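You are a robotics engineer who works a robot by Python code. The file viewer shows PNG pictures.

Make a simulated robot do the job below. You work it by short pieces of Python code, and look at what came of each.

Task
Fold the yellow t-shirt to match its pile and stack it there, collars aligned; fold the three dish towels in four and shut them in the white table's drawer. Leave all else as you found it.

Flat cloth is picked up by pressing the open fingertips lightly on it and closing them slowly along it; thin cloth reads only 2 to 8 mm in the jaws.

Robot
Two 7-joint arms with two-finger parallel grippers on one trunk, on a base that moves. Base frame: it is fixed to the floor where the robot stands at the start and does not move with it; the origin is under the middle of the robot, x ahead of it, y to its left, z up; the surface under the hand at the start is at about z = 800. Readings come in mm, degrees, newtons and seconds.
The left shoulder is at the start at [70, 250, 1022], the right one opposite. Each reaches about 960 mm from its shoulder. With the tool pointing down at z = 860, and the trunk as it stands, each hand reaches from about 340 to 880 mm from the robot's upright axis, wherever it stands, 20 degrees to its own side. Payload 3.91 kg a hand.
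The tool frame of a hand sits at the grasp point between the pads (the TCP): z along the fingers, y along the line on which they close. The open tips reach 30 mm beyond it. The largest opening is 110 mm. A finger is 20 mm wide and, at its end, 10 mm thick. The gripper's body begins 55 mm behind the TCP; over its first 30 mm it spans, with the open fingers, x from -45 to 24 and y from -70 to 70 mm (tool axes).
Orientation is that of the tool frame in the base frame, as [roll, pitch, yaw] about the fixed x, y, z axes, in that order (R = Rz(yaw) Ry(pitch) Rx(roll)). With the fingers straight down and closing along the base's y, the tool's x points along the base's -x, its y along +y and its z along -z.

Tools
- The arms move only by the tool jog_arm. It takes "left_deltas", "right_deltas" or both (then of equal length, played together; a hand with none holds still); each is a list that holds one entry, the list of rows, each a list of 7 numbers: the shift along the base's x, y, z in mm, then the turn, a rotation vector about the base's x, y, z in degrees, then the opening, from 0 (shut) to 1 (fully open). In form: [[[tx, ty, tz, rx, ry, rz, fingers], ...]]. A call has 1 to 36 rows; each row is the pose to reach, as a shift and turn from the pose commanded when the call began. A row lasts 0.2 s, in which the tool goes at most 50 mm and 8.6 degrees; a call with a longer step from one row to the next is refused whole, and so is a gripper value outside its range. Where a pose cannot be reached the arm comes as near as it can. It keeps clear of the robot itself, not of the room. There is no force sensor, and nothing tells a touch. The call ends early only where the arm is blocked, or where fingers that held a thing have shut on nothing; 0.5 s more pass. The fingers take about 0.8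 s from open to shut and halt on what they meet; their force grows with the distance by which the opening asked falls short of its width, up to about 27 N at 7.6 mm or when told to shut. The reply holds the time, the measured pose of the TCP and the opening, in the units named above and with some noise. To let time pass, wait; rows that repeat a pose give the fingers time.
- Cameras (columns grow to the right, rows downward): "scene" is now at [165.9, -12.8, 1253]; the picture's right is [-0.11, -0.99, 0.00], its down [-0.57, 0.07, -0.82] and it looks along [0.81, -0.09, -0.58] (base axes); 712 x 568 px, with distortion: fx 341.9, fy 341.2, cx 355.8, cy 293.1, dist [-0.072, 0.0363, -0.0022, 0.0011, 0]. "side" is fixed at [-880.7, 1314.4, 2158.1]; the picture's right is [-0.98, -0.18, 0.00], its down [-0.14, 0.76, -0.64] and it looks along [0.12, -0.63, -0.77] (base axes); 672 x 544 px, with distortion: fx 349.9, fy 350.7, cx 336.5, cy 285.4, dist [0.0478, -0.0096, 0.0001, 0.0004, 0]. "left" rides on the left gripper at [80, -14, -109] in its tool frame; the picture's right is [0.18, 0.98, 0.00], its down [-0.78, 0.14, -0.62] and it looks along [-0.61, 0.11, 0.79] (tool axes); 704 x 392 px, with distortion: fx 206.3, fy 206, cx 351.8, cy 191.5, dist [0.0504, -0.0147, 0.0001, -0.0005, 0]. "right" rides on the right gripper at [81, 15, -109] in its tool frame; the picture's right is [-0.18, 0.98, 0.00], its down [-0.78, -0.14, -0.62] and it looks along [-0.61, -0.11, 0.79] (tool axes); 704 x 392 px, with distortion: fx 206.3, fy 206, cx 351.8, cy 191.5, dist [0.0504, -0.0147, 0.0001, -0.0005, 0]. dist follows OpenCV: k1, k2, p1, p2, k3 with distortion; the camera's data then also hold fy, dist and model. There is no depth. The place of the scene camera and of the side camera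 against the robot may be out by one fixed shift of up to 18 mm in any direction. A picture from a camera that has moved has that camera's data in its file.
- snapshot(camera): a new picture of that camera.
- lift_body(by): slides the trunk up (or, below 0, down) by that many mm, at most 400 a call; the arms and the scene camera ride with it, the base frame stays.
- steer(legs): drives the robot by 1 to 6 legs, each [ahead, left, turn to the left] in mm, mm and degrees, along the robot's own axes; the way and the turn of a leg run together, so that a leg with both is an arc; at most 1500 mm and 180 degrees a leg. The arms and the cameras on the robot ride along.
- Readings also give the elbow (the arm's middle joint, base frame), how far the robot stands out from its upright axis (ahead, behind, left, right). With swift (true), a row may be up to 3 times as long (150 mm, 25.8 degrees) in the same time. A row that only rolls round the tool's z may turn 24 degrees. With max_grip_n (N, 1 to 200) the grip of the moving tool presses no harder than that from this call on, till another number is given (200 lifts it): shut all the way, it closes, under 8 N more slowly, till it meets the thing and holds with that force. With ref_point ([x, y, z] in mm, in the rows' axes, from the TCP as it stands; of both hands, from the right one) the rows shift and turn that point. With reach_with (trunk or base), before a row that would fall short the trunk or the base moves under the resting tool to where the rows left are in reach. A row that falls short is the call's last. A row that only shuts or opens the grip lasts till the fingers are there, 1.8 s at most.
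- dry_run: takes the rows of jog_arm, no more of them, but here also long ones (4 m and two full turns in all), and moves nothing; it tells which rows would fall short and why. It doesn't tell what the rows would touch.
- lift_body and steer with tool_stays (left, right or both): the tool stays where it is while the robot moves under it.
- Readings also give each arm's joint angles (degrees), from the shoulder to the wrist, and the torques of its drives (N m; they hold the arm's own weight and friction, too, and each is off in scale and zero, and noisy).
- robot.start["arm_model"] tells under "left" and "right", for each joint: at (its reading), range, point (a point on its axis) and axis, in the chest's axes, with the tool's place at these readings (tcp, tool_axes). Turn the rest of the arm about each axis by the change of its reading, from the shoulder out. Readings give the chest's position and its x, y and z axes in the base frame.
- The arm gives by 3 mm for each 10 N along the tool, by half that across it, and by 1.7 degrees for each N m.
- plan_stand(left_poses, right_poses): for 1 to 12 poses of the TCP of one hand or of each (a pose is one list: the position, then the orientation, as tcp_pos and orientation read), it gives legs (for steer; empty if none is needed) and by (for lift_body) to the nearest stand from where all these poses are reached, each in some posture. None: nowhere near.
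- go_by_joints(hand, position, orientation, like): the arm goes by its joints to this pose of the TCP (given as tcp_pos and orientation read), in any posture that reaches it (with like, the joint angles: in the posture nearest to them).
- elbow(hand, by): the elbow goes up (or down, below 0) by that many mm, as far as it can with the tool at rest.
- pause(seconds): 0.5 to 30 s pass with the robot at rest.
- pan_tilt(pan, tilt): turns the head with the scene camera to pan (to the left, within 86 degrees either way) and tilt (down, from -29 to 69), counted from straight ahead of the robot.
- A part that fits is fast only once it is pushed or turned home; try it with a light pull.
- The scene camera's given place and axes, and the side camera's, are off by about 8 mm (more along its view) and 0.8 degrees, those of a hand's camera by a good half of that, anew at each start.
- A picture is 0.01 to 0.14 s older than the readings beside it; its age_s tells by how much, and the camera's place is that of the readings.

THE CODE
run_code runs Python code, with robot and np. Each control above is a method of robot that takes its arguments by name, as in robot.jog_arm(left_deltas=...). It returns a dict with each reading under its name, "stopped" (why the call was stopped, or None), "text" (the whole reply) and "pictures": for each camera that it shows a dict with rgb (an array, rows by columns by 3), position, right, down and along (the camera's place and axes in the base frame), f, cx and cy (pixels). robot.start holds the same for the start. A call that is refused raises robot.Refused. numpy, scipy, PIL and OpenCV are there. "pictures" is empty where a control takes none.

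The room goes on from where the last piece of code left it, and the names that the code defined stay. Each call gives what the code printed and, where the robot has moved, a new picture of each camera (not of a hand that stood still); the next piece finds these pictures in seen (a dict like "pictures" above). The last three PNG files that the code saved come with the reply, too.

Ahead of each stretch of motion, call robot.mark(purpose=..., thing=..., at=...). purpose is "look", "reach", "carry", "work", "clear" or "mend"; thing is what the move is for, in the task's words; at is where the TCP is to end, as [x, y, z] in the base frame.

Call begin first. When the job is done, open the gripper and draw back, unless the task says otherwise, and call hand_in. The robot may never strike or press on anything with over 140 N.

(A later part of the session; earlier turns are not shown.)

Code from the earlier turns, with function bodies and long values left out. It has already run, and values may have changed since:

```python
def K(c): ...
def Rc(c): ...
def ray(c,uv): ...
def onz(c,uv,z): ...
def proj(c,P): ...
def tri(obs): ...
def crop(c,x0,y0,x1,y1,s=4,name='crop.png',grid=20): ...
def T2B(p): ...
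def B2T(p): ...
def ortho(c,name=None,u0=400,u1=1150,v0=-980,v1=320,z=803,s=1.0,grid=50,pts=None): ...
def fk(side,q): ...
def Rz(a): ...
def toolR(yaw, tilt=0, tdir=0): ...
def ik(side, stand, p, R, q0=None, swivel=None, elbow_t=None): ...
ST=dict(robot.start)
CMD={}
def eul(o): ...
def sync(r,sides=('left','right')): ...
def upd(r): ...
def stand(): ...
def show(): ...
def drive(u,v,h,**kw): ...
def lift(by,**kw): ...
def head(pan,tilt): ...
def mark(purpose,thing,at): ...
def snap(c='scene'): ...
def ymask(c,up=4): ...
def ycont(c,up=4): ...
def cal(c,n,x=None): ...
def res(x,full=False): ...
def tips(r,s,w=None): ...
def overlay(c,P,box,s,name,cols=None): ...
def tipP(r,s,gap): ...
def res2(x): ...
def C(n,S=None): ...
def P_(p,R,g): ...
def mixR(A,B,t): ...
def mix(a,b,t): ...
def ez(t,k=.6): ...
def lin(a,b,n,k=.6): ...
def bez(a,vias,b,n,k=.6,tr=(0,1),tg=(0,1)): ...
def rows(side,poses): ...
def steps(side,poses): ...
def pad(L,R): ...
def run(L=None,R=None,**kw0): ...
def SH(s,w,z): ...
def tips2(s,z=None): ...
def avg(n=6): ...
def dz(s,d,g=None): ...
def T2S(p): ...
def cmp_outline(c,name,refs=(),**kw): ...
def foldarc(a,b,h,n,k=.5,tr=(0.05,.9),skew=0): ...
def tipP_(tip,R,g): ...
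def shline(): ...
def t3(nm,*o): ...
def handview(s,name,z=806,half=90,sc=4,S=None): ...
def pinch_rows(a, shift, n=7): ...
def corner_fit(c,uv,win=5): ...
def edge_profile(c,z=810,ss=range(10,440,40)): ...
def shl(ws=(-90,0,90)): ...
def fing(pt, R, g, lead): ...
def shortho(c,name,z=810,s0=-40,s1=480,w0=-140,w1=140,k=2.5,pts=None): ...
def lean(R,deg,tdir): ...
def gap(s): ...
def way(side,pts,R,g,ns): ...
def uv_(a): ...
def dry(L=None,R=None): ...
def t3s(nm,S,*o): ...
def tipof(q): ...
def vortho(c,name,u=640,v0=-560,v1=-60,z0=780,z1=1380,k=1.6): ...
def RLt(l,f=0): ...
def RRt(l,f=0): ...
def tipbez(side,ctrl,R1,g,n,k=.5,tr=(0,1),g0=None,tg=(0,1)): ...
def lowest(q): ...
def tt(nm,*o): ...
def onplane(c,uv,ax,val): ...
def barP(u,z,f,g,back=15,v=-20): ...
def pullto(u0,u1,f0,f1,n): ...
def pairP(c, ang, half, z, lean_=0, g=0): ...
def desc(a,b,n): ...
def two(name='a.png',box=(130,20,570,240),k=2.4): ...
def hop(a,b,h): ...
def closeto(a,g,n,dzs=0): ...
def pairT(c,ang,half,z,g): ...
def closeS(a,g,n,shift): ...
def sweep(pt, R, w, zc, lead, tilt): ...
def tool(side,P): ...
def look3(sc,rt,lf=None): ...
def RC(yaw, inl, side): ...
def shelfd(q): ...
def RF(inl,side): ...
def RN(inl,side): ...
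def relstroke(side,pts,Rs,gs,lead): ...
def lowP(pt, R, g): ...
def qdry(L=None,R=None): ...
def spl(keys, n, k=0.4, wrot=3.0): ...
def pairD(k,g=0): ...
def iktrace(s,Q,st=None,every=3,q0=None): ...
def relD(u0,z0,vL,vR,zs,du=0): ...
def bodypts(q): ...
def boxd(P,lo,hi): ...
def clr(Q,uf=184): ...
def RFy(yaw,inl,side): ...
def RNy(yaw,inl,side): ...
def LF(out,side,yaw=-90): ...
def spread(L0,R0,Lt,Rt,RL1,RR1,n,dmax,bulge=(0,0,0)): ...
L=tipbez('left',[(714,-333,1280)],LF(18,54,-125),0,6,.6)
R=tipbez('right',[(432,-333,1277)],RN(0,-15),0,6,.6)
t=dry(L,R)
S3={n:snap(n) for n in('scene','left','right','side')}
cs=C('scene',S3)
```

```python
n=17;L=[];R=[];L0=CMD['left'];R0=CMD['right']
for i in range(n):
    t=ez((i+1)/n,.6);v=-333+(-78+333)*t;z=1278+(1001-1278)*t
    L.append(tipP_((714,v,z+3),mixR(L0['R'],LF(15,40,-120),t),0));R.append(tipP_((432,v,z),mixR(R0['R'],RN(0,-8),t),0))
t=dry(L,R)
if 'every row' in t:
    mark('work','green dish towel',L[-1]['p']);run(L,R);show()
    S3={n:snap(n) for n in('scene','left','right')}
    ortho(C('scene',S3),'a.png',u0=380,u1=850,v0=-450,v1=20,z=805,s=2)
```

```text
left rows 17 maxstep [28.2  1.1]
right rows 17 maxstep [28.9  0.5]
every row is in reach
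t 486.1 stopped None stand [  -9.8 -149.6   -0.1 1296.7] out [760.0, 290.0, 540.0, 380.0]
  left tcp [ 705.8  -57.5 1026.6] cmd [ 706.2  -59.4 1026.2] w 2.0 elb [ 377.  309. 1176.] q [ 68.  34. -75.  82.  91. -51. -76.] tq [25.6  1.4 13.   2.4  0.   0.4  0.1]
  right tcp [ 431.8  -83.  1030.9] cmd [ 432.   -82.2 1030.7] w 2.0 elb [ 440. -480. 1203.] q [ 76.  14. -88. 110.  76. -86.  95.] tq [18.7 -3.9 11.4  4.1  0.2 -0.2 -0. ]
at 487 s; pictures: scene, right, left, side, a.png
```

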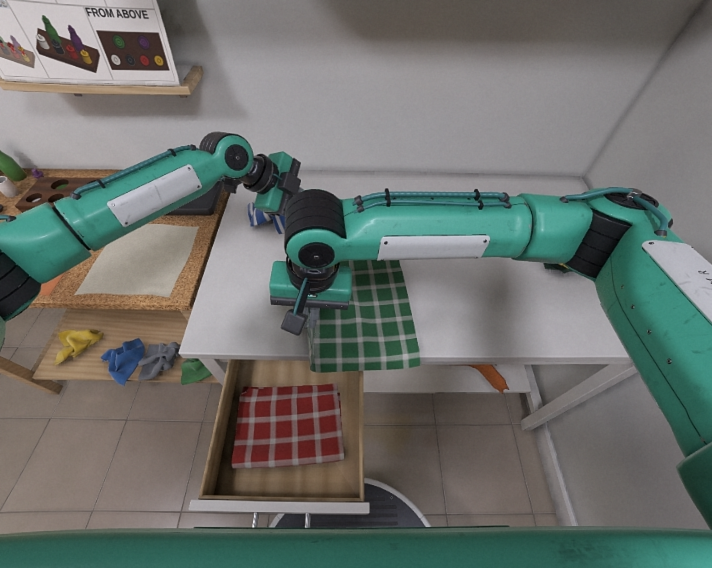

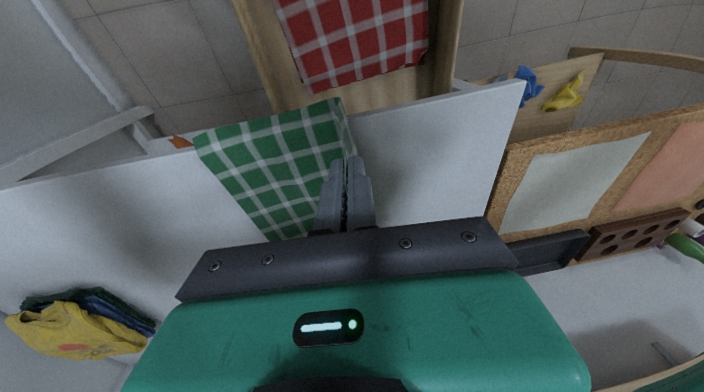

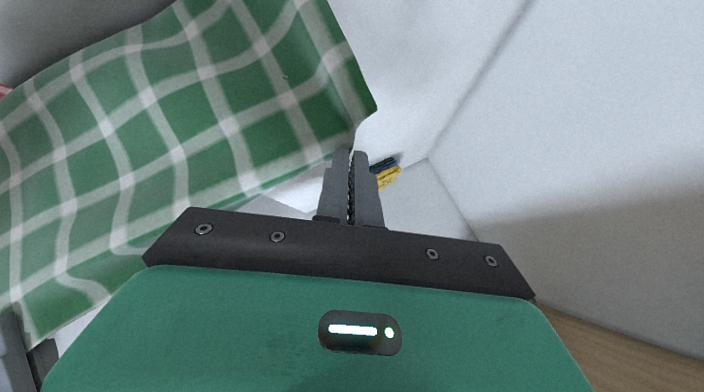

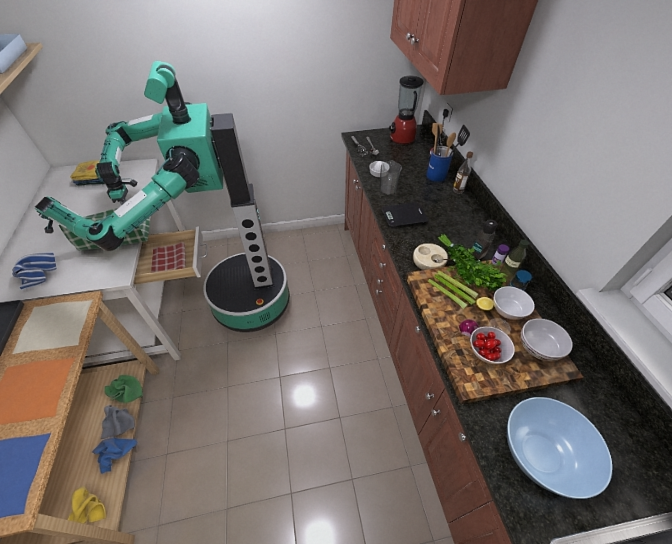

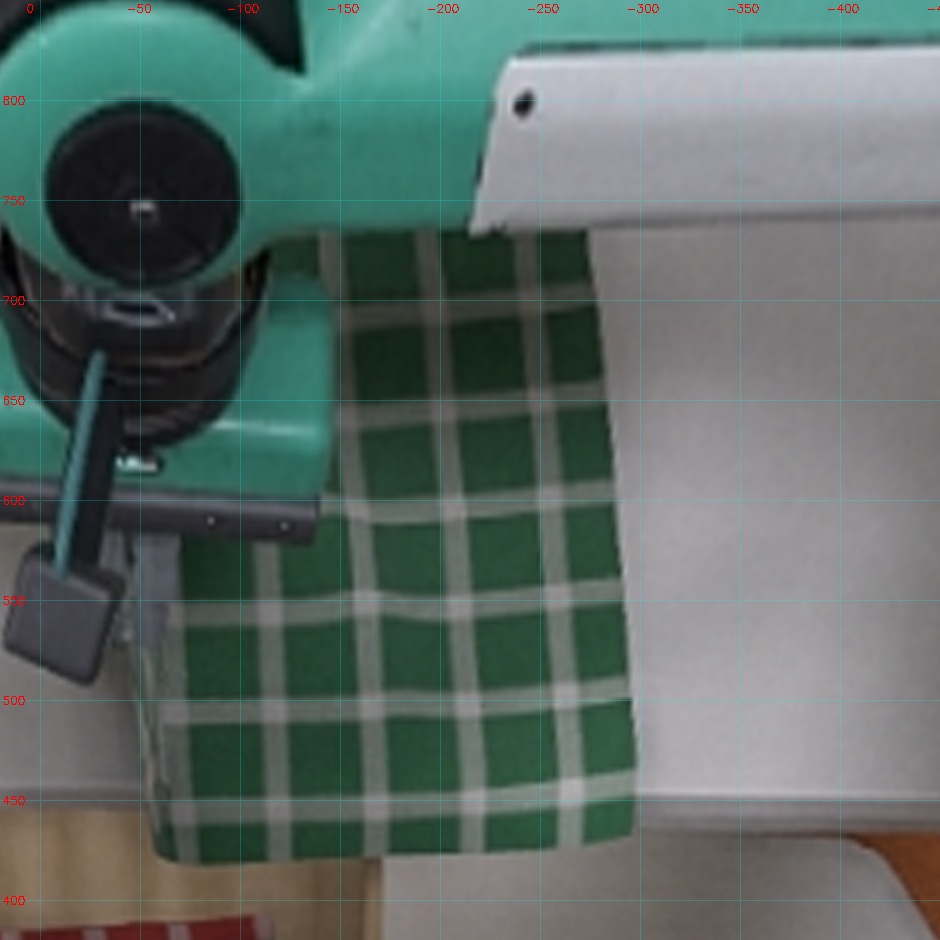

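```python
keys=[(0,-78,1001,0),(0,-135,984,0),(0,-198,934,0),(0,-243,873,0),(0,-258,840,0)]
K2=spl(keys,13,.6);L0=CMD['left'];R0=CMD['right'];L=[];R=[]
for i,k in enumerate(K2):
    t=(-78-k[1])/180
    L.append(tipP_((714+9*t,k[1]+23*t,k[2]+3*(1-t)),mixR(L0['R'],LF(16,14,-98),t),0))
    R.append(tipP_((432+12*t,k[1],k[2]),mixR(R0['R'],lean(lean(toolR(-4,0,0),4,0),20,90),t),0))
t=dry(L,R)
if 'every row' in t:
    mark('work','green dish towel',L[-1]['p']);run(L,R);show()
    S3={n:snap(n) for n in('scene','left','right')}
    ortho(C('scene',S3),'a.png',u0=380,u1=850,v0=-450,v1=20,z=805,s=2)
    A=two('b.png',(130,0,570,240),2.4)
```

```text
left rows 13 maxstep [24.5  3.2]
right rows 13 maxstep [26.1  1.5]
every row is in reach
t 490.4 stopped None stand [  -9.8 -149.6   -0.1 1297.3] out [770.0, 290.0, 320.0, 590.0]
  left tcp [ 714.8 -228.2  868.9] cmd [ 714.7 -228.   868. ] w 2.0 elb [ 428.   93. 1145.] q [ 68.   2. -90.  53.  66. -55. -40.] tq [27.4 -2.9 10.2  2.2 -0.3  0.2  0.1]
  right tcp [ 441.9 -268.7  867.8] cmd [ 441.9 -268.2  868.1] w 2.0 elb [ 308. -672. 1139.] q [ 58.  45. -92. 115.  60. -57.  78.] tq [15.2  3.2 10.1  7.6  0.2  0.  -0.1]
at 490 s; pictures: scene, right, left, side, a.png, b.png
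```

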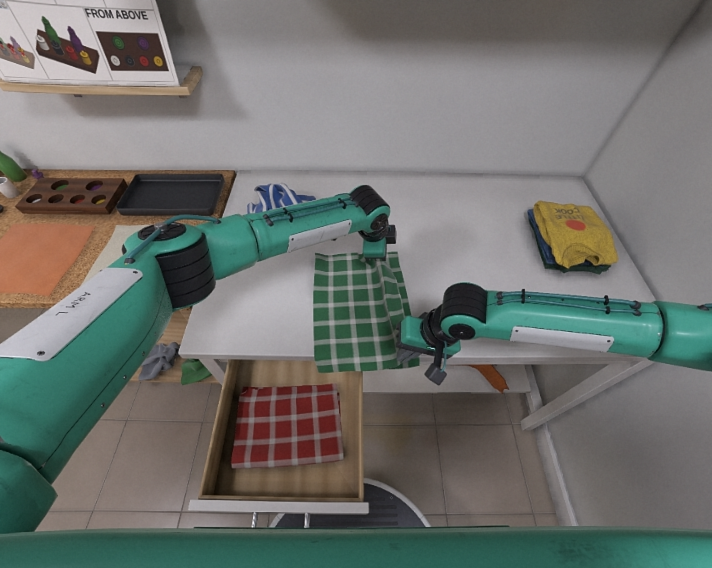

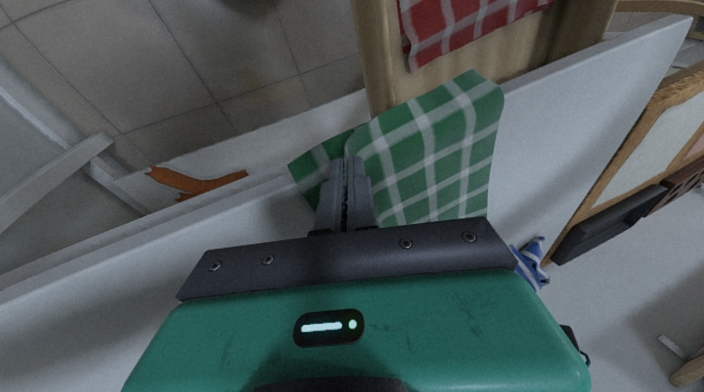

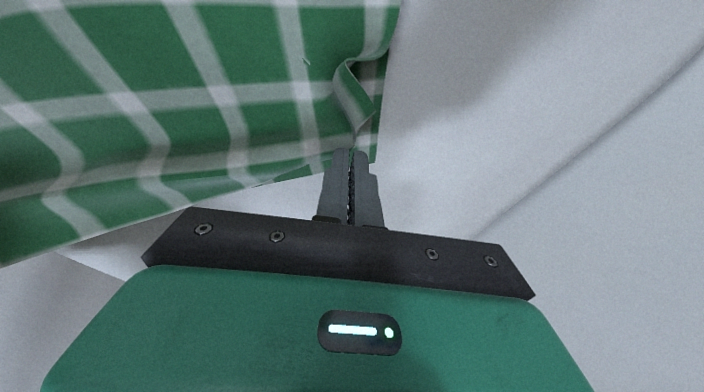

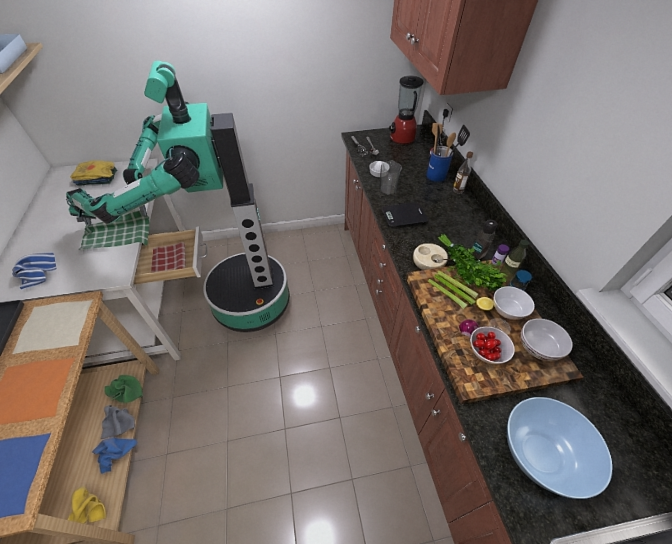

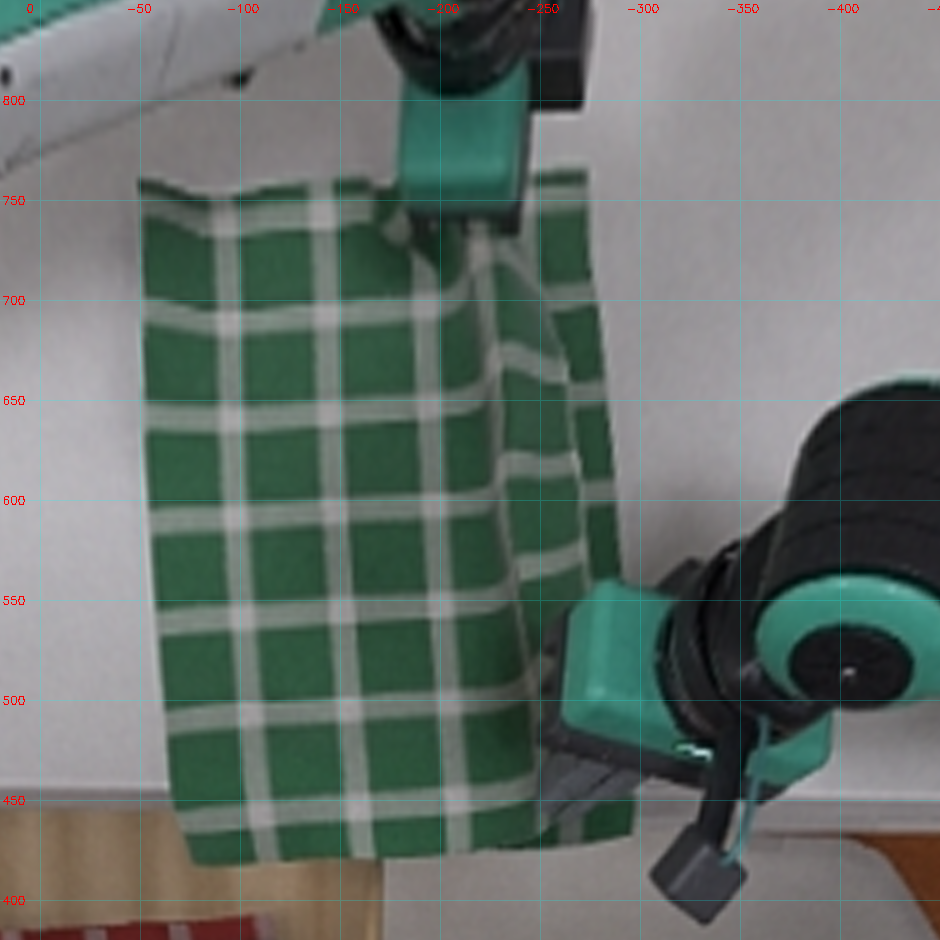

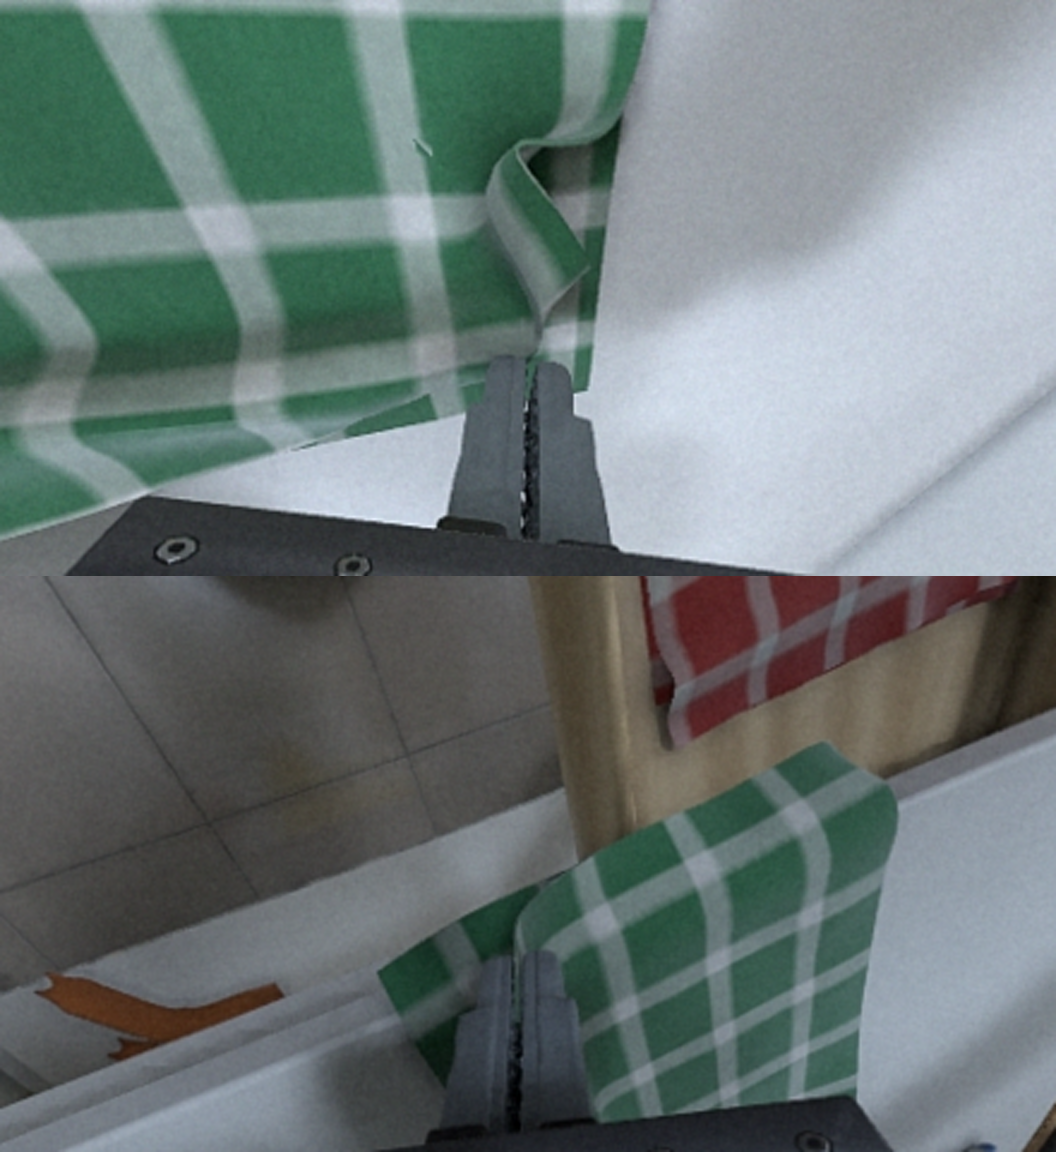

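```python
crop(S3['left'],300,30,420,180,8,'a.png',10)
sd=snap('side');crop(sd,65,205,125,260,16,'b.png',10)
cl=C('left',S3)
for nm,uv in[('tip',(374.5,112)),('S',(346,60)),('lower corner',(375,163))]:
    print(nm,[onplane(cl,uv,2,z).round(0) for z in(806,820,835)])
print(B2T(cl['position']),tipof(CMD['left']))
```

```text
tip [array([ 754., -216.,  806.]), array([ 748., -207.,  820.]), array([ 740., -198.,  835.])]
S [array([ 726., -178.,  806.]), array([ 722., -173.,  820.]), array([ 718., -167.,  835.])]
lower corner [array([ 768., -278.,  806.]), array([ 760., -263.,  820.]), array([ 751., -247.,  835.])]
[ 684.2 -122.   951.3] [ 723. -235.  840.]
at 490 s; pictures: a.png, b.png
```

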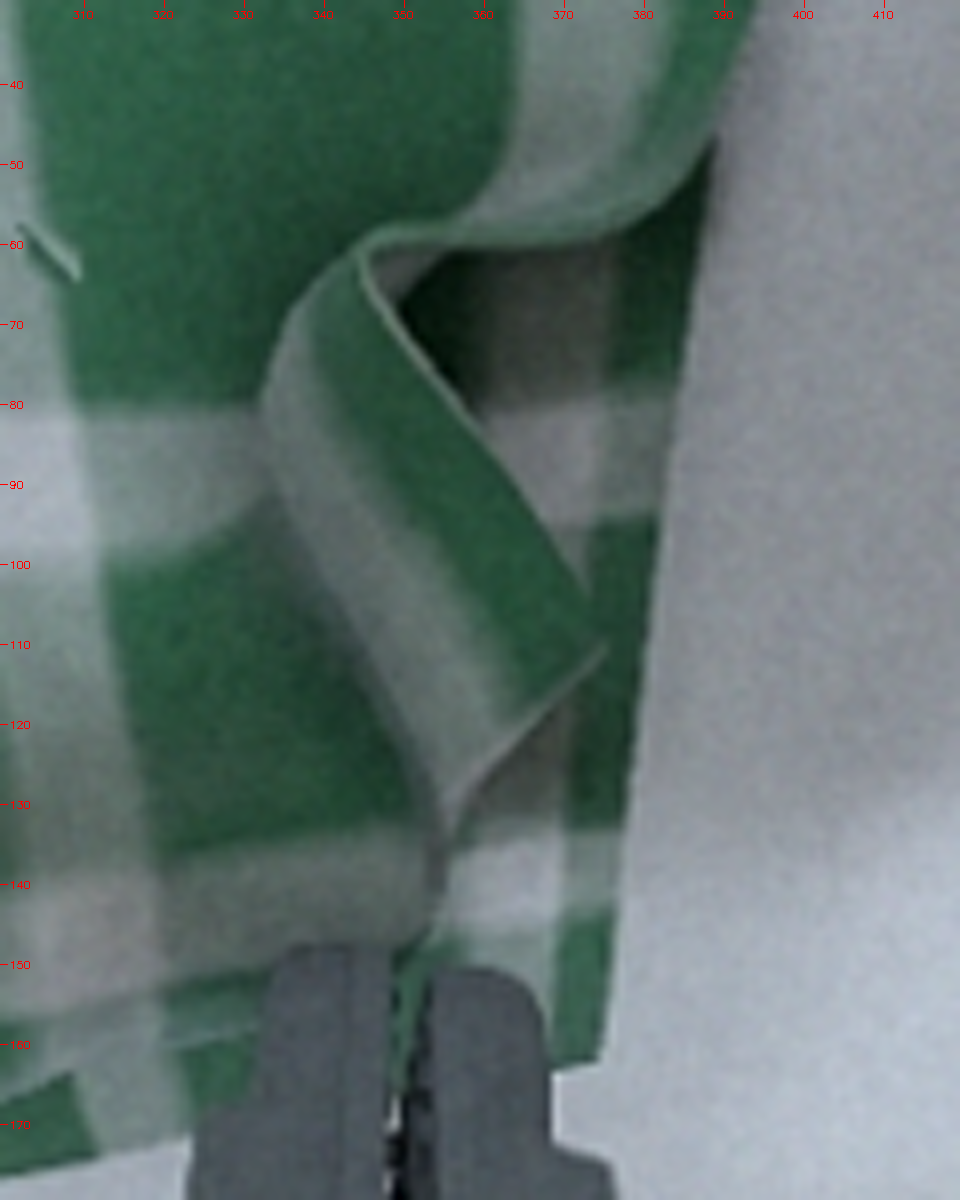

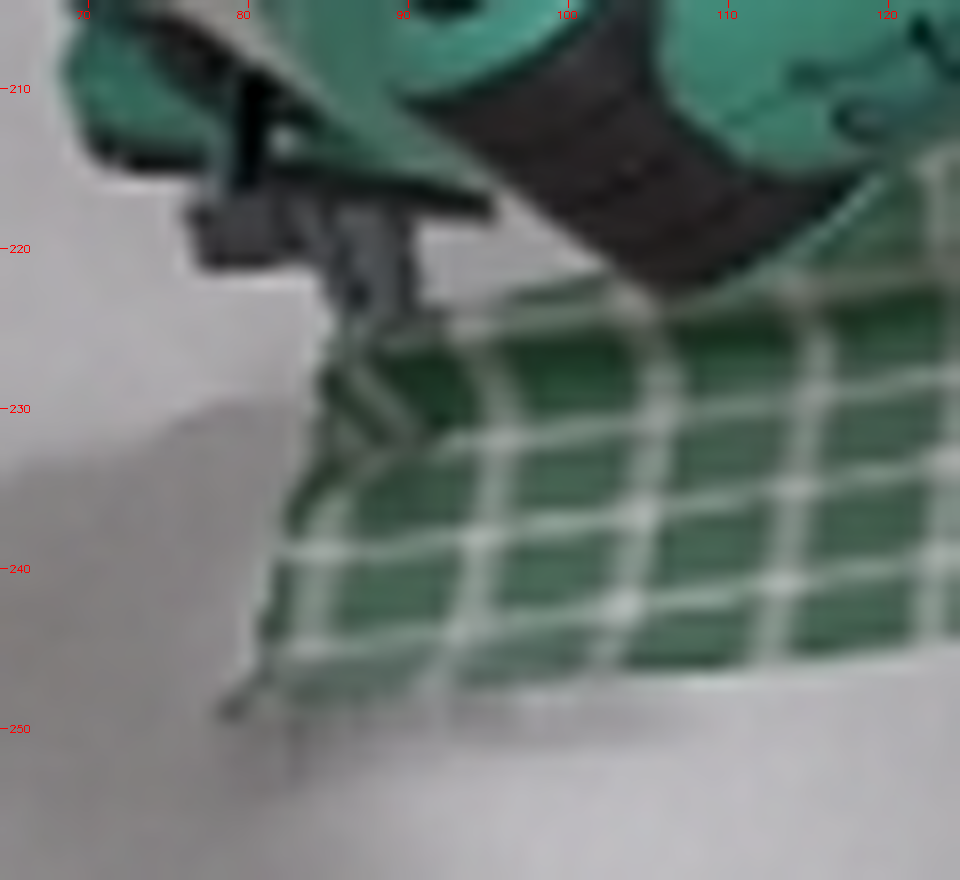

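```python
RRn=lambda s:lean(lean(toolR(-2,0,0),4,0),s,90)
L=tipbez('left',[(725,-246,830),(726,-248,816)],LF(10,6,-92),0,4,.5)
R=tipbez('right',[(445,-267,830),(445,-270,816)],RRn(20),0,4,.5)
Rl=LF(8,4,-90)
L+=[fing(np.array(p,float),Rl,g,(1,0,0)) for p,g in[((725,-248,816),.12),((725,-248,817),.25),((725,-248,822),.3),((722,-246,840),.3),((715,-240,865),.3),((705,-230,885),.3),((698,-222,895),.3),((695,-220,898),.3)]]
R+=[fing(np.array(p,float),RRn(s),g,(0,-1,0)) for p,s,g in[((445,-269,818),17,.1),((445,-270,820),11,.2),((445,-277,818),6,.22),((445,-288,815),2,.22),((445,-300,814),0,.22),((445,-310,815),0,.22),((440,-316,830),0,.25),((430,-320,855),0,.3)]]
print([round(lowest(q),1) for q in L],[round(lowest(q),1) for q in R])
t=dry(L,R)
if 'every row' in t:
    mark('work','green dish towel',L[3]['p']);run(L[:4],R[:4])
    mark('clear','green dish towel',L[-1]['p']);run(L[4:],R[4:]);show()
    S3={n:snap(n) for n in('scene','left','right')}
    ortho(C('scene',S3),'a.png',u0=380,u1=850,v0=-450,v1=20,z=805,s=2)
    A=two('b.png',(230,0,570,240),2.4)
```

```text
[np.float64(831.3), np.float64(825.1), np.float64(818.3), np.float64(813.3), np.float64(813.9), np.float64(814.9), np.float64(819.9), np.float64(837.9), np.float64(862.9), np.float64(882.9), np.float64(892.9), np.float64(895.9)] [np.float64(831.9), np.float64(825.1), np.float64(817.6), np.float64(812.0), np.float64(811.3), np.float64(813.2), np.float64(813.7), np.float64(813.0), np.float64(813.2), np.float64(814.2), np.float64(829.2), np.float64(854.2)]
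left rows 12 maxstep [26.6  3.3]
right rows 12 maxstep [27.8  6. ]
left hand would fall short: row 7 (row 7: the arm is stretched; short by 6.0 mm and 0.0 degrees; another posture of the arm reaches the last pose; with reach_with the robot looks for a place from which the rows are in reach)
at 490 s; pictures: scene, side
```

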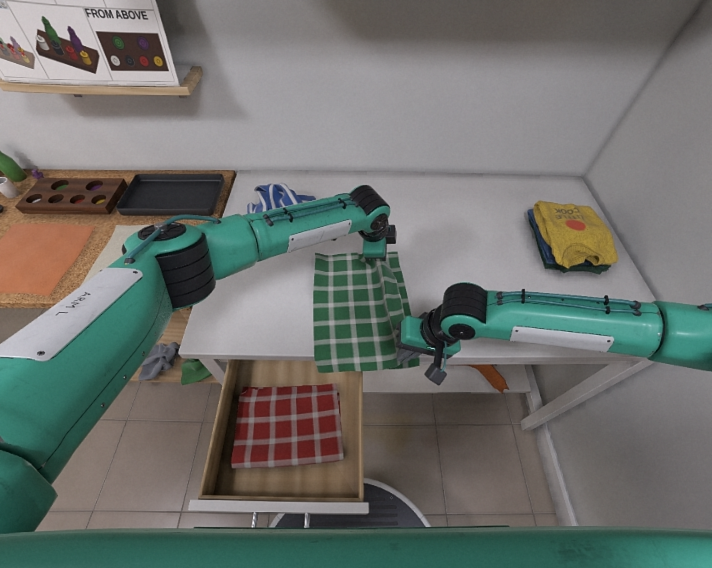

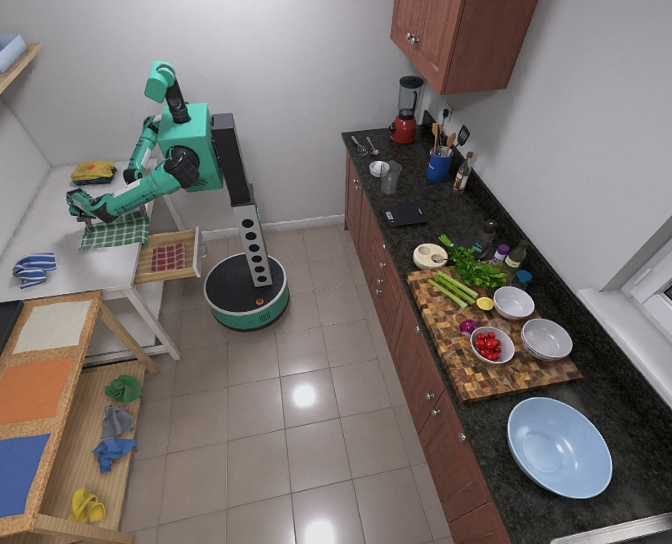

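```python
Rl=LF(16,10,-92)
L=tipbez('left',[(725,-246,830),(726,-248,817)],Rl,0,4,.5)
L+=[fing(np.array(p,float),Rl,g,(1,0,0)) for p,g in[((725,-248,817),.12),((725,-248,818),.25),((725,-248,823),.3),((722,-246,840),.3),((715,-240,865),.3),((705,-230,885),.3),((698,-222,895),.3),((695,-220,898),.3)]]
t=dry(L,R)
if 'every row' in t:
    mark('work','green dish towel',L[3]['p']);run(L[:4],R[:4])
    mark('clear','green dish towel',L[-1]['p']);run(L[4:],R[4:]);show()
    S3={n:snap(n) for n in('scene','left','right')}
    ortho(C('scene',S3),'a.png',u0=380,u1=850,v0=-450,v1=20,z=805,s=2)
    A=two('b.png',(230,0,570,240),2.4)
```

```text
left rows 12 maxstep [26.6  1.7]
right rows 12 maxstep [27.8  6. ]
every row is in reach
t 493.8 stopped None stand [  -9.8 -149.6   -0.1 1296. ] out [760.0, 290.0, 340.0, 600.0]
  left tcp [ 702.7 -214.4  931.6] cmd [ 702.6 -214.8  931. ] w 32.4 elb [ 441.  120. 1181.] q [ 73.   6. -91.  64.  66. -64. -29.] tq [26.8 -2.6 11.5  1.6 -0.3  0.1  0. ]
  right tcp [ 427.  -337.3  885.4] cmd [ 427.3 -336.5  884.9] w 32.8 elb [ 316. -682. 1172.] q [ 65.  47. -98. 120.  57. -76.  80.] tq [14.9  2.2  9.4  6.1  0.1 -0.2 -0.2]
at 494 s; pictures: scene, right, left, side, a.png, b.png
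```

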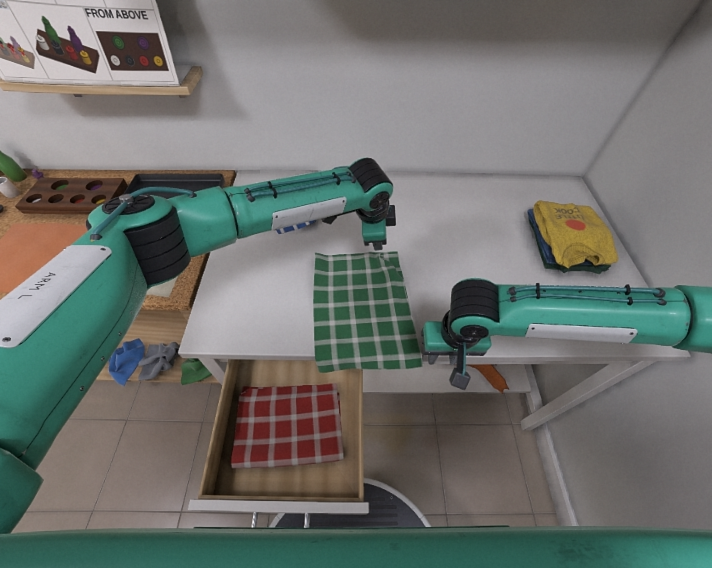

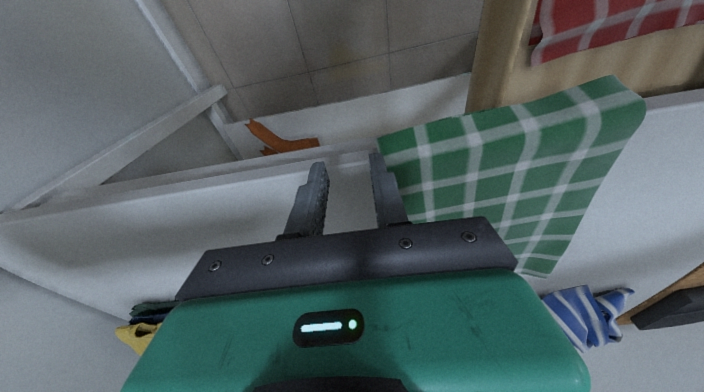

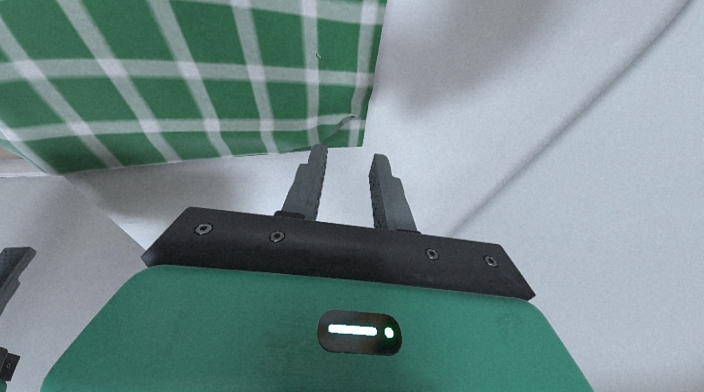

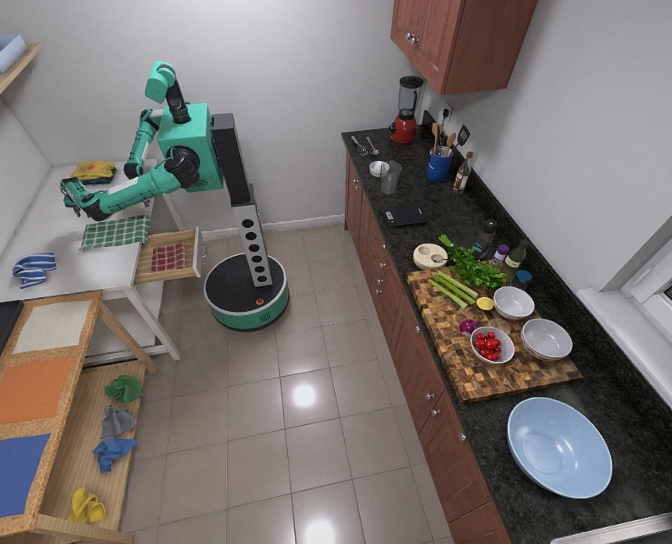

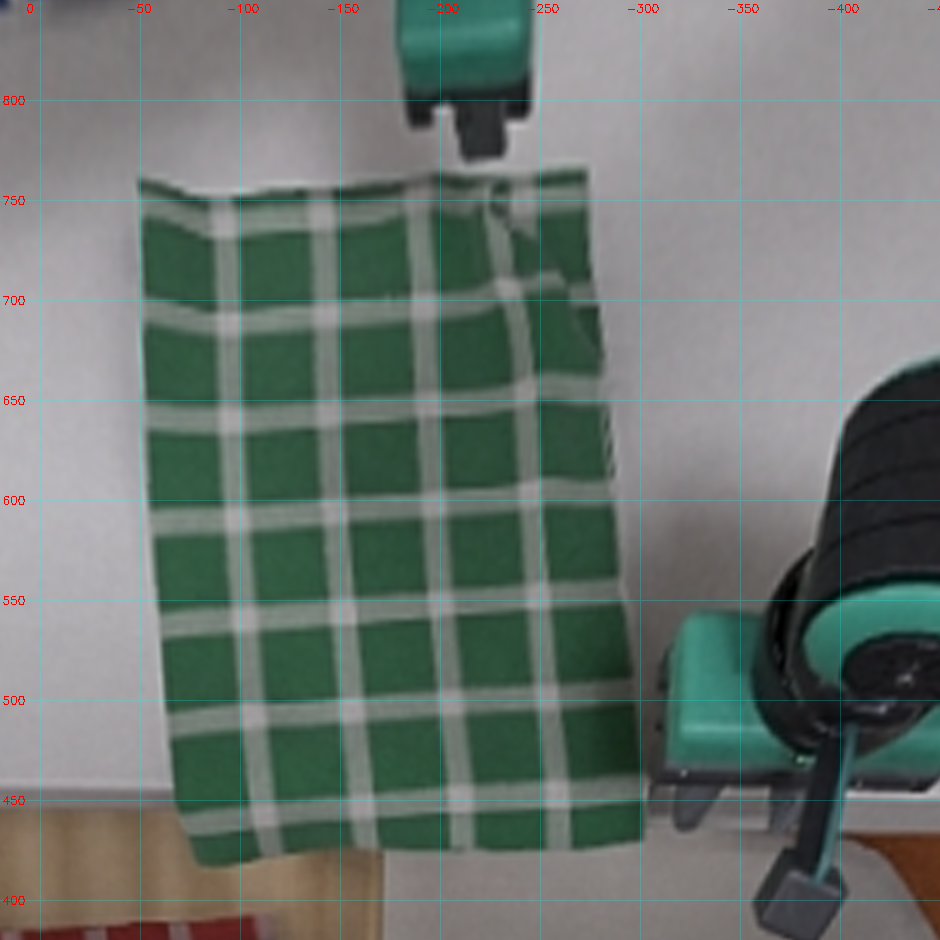

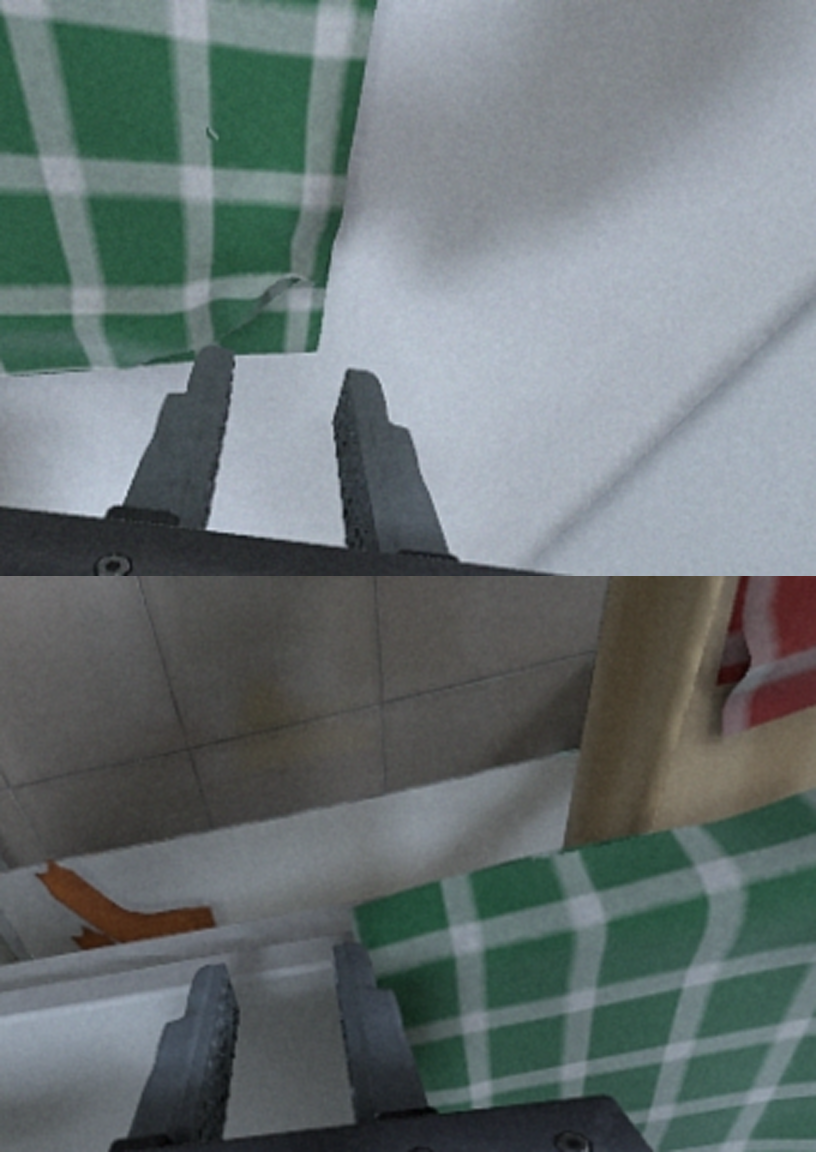

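```python
Rp=toolR(-147,0,0);nin=uv_(123)
a=tipP_((709,-219,801.5),Rp,.35)
L=tipbez('left',[(705,-220,880),(709,-219,850),(709,-219,816)],Rp,.35,8,.5,tr=(0,.9))+[tipP_((709,-219,807),Rp,.35),a]
L2=closeS(a,0,8,nin);L2+=[L2[-1]]
t=dry(L+L2,None)
if 'every row' in t:
    mark('mend','green dish towel',a['p']);run(L,None);print('gap',gap('left'))
    S3={n:snap(n) for n in('left',)};crop(S3['left'],250,70,470,230,5,'a.png',20)
```

```text
left rows 19 maxstep [13.8  9.4]
every row is in reach
Traceback (most recent call last):
  File "code219", line 7, in <module>
    mark('mend','green dish towel',a['p']);run(L,None);print('gap',gap('left'))
                                           ~~~^^^^^^^^
  File "code14", line 39, in run
    r=robot.jog_arm(**kw);upd(r)
Refused: row 3 steps farther than a row can; nothing moved
at 494 s; pictures: scene, side
```

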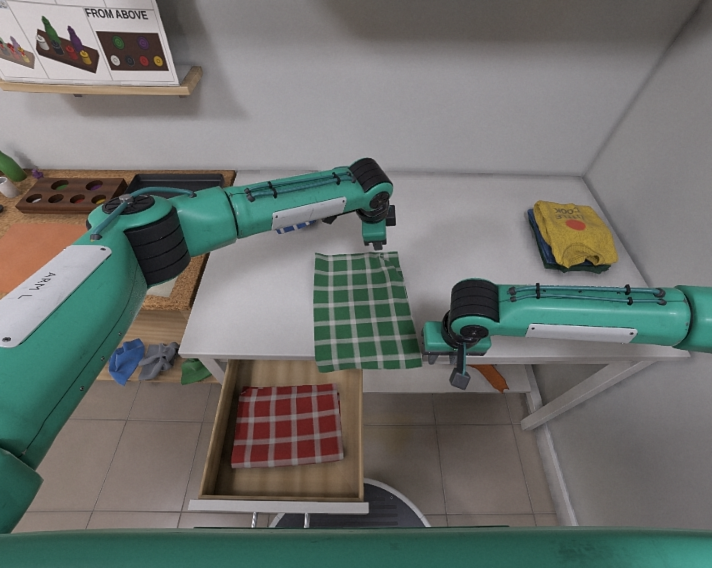

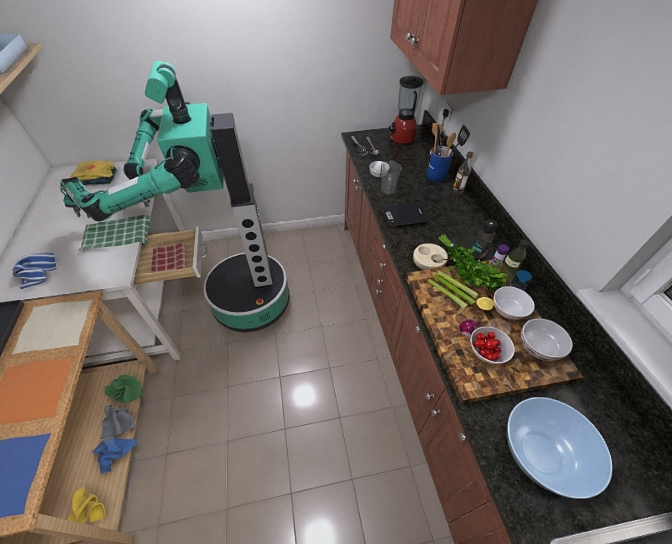

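```python
L=tipbez('left',[(705,-220,885),(709,-219,860),(709,-219,832)],Rp,.35,9,.5)
t=dry(L,None)
if 'every row' in t:
    mark('mend','green dish towel',a['p']);run(L,None)
    S3={n:snap(n) for n in('left',)};crop(S3['left'],230,20,490,220,4,'a.png',20)
    ortho(C('left',S3),'b.png',u0=640,u1=790,v0=-310,v1=-140,z=808,s=6,grid=10,pts=tips2('left'))
```

```text
left rows 9 maxstep [10.1  7.6]
every row is in reach
at 496 s; pictures: scene, left, side, a.png, b.png
```

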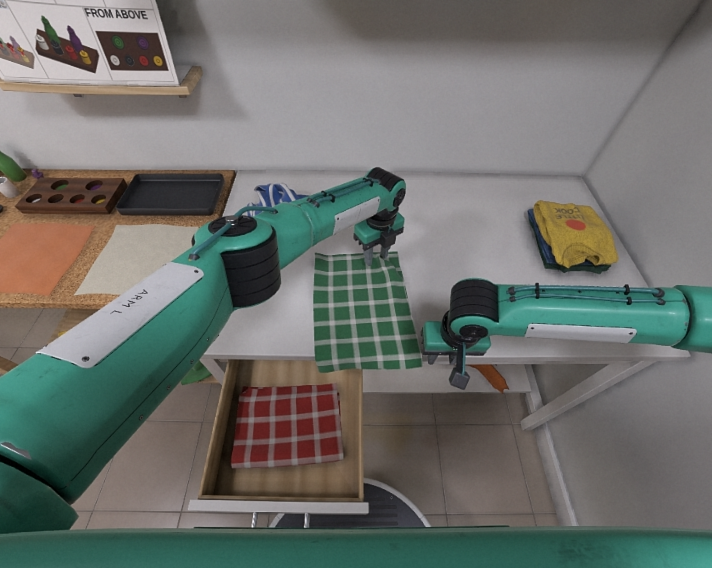

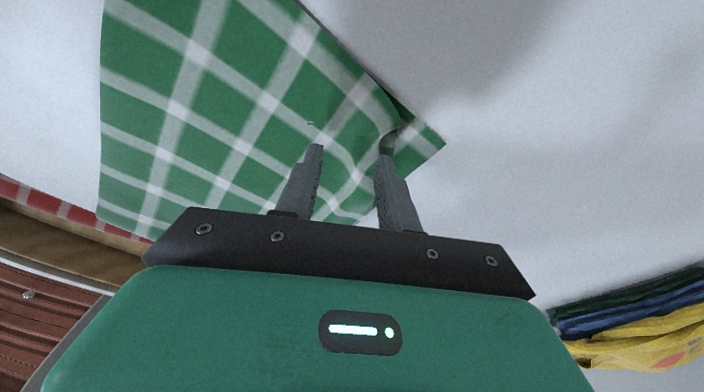

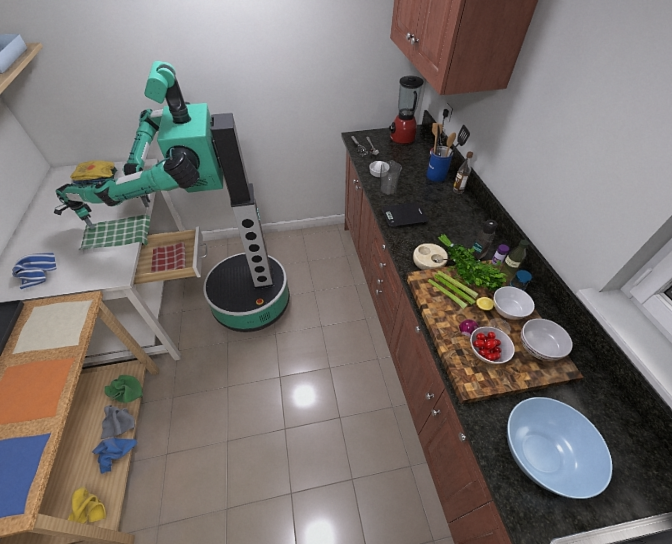

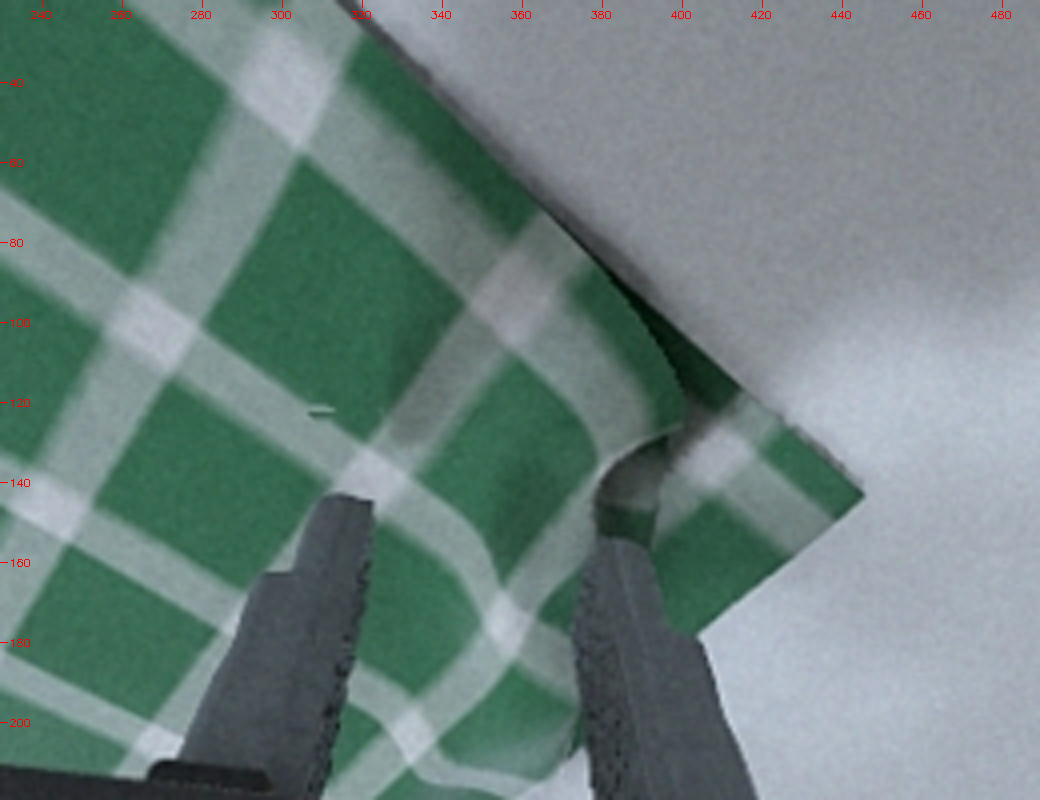

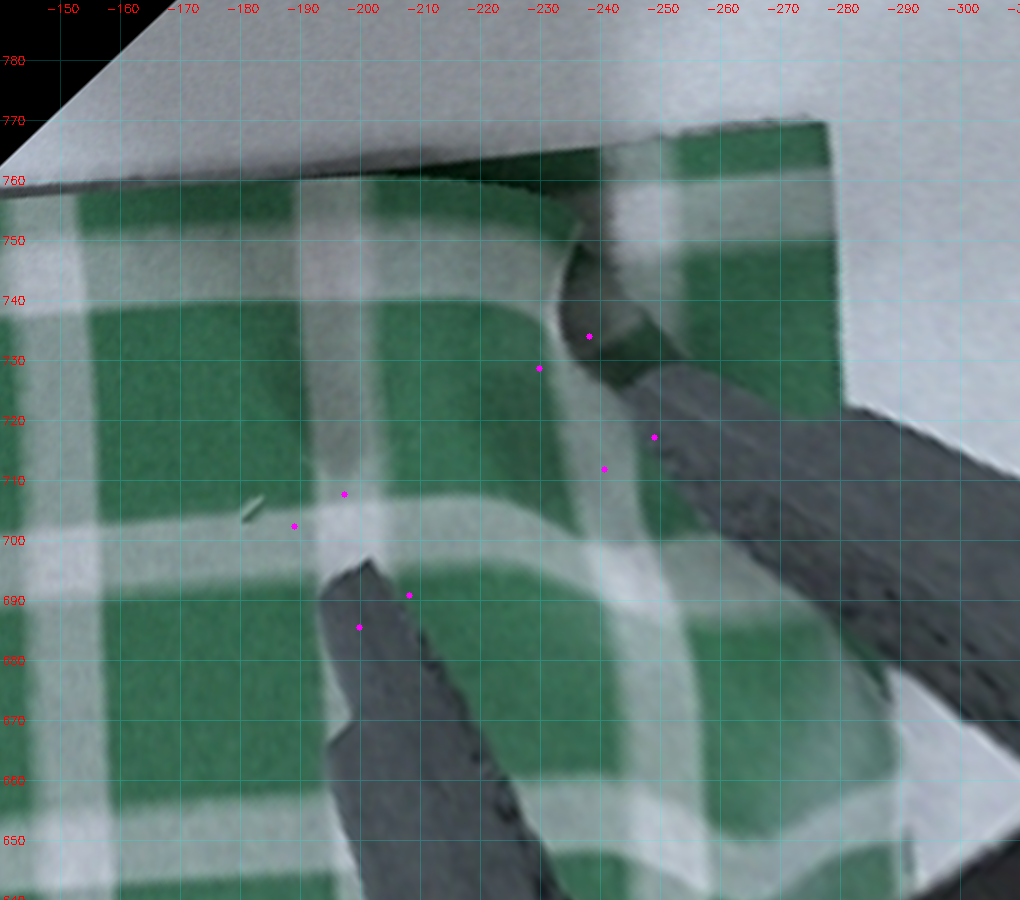

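```python
c1=cal(A['left'],'left');c2=C('left',S3)
crop(A['left'],290,80,390,160,10,'a.png',10);crop(S3['left'],340,80,440,180,10,'b.png',10)
tt('fold far end',(c1,(358,117)),(c2,(400,126)))
tt('X61',(c1,(313,124)),(c2,(356,175)))
tt('X72',(c1,(362,79)),(c2,(359,93)))
tt('X62',(c1,(312,76)),(c2,(323,139)))
tt('lower corner',(c1,(362,146)),(c2,(445.5,143)))
```

```text
fold far end [ 752.2 -238.6  803.9] [0.2 0.3]
X61 [ 697.6 -241.   816.5] [0.7 0.8]
X72 [ 747.  -196.2  804.3] [0. 0.]
X62 [ 697.1 -200.4  798.8] [0.1 0.1]
lower corner [ 769.4 -283.1  800. ] [0.3 0.5]
at 496 s; pictures: a.png, b.png
```

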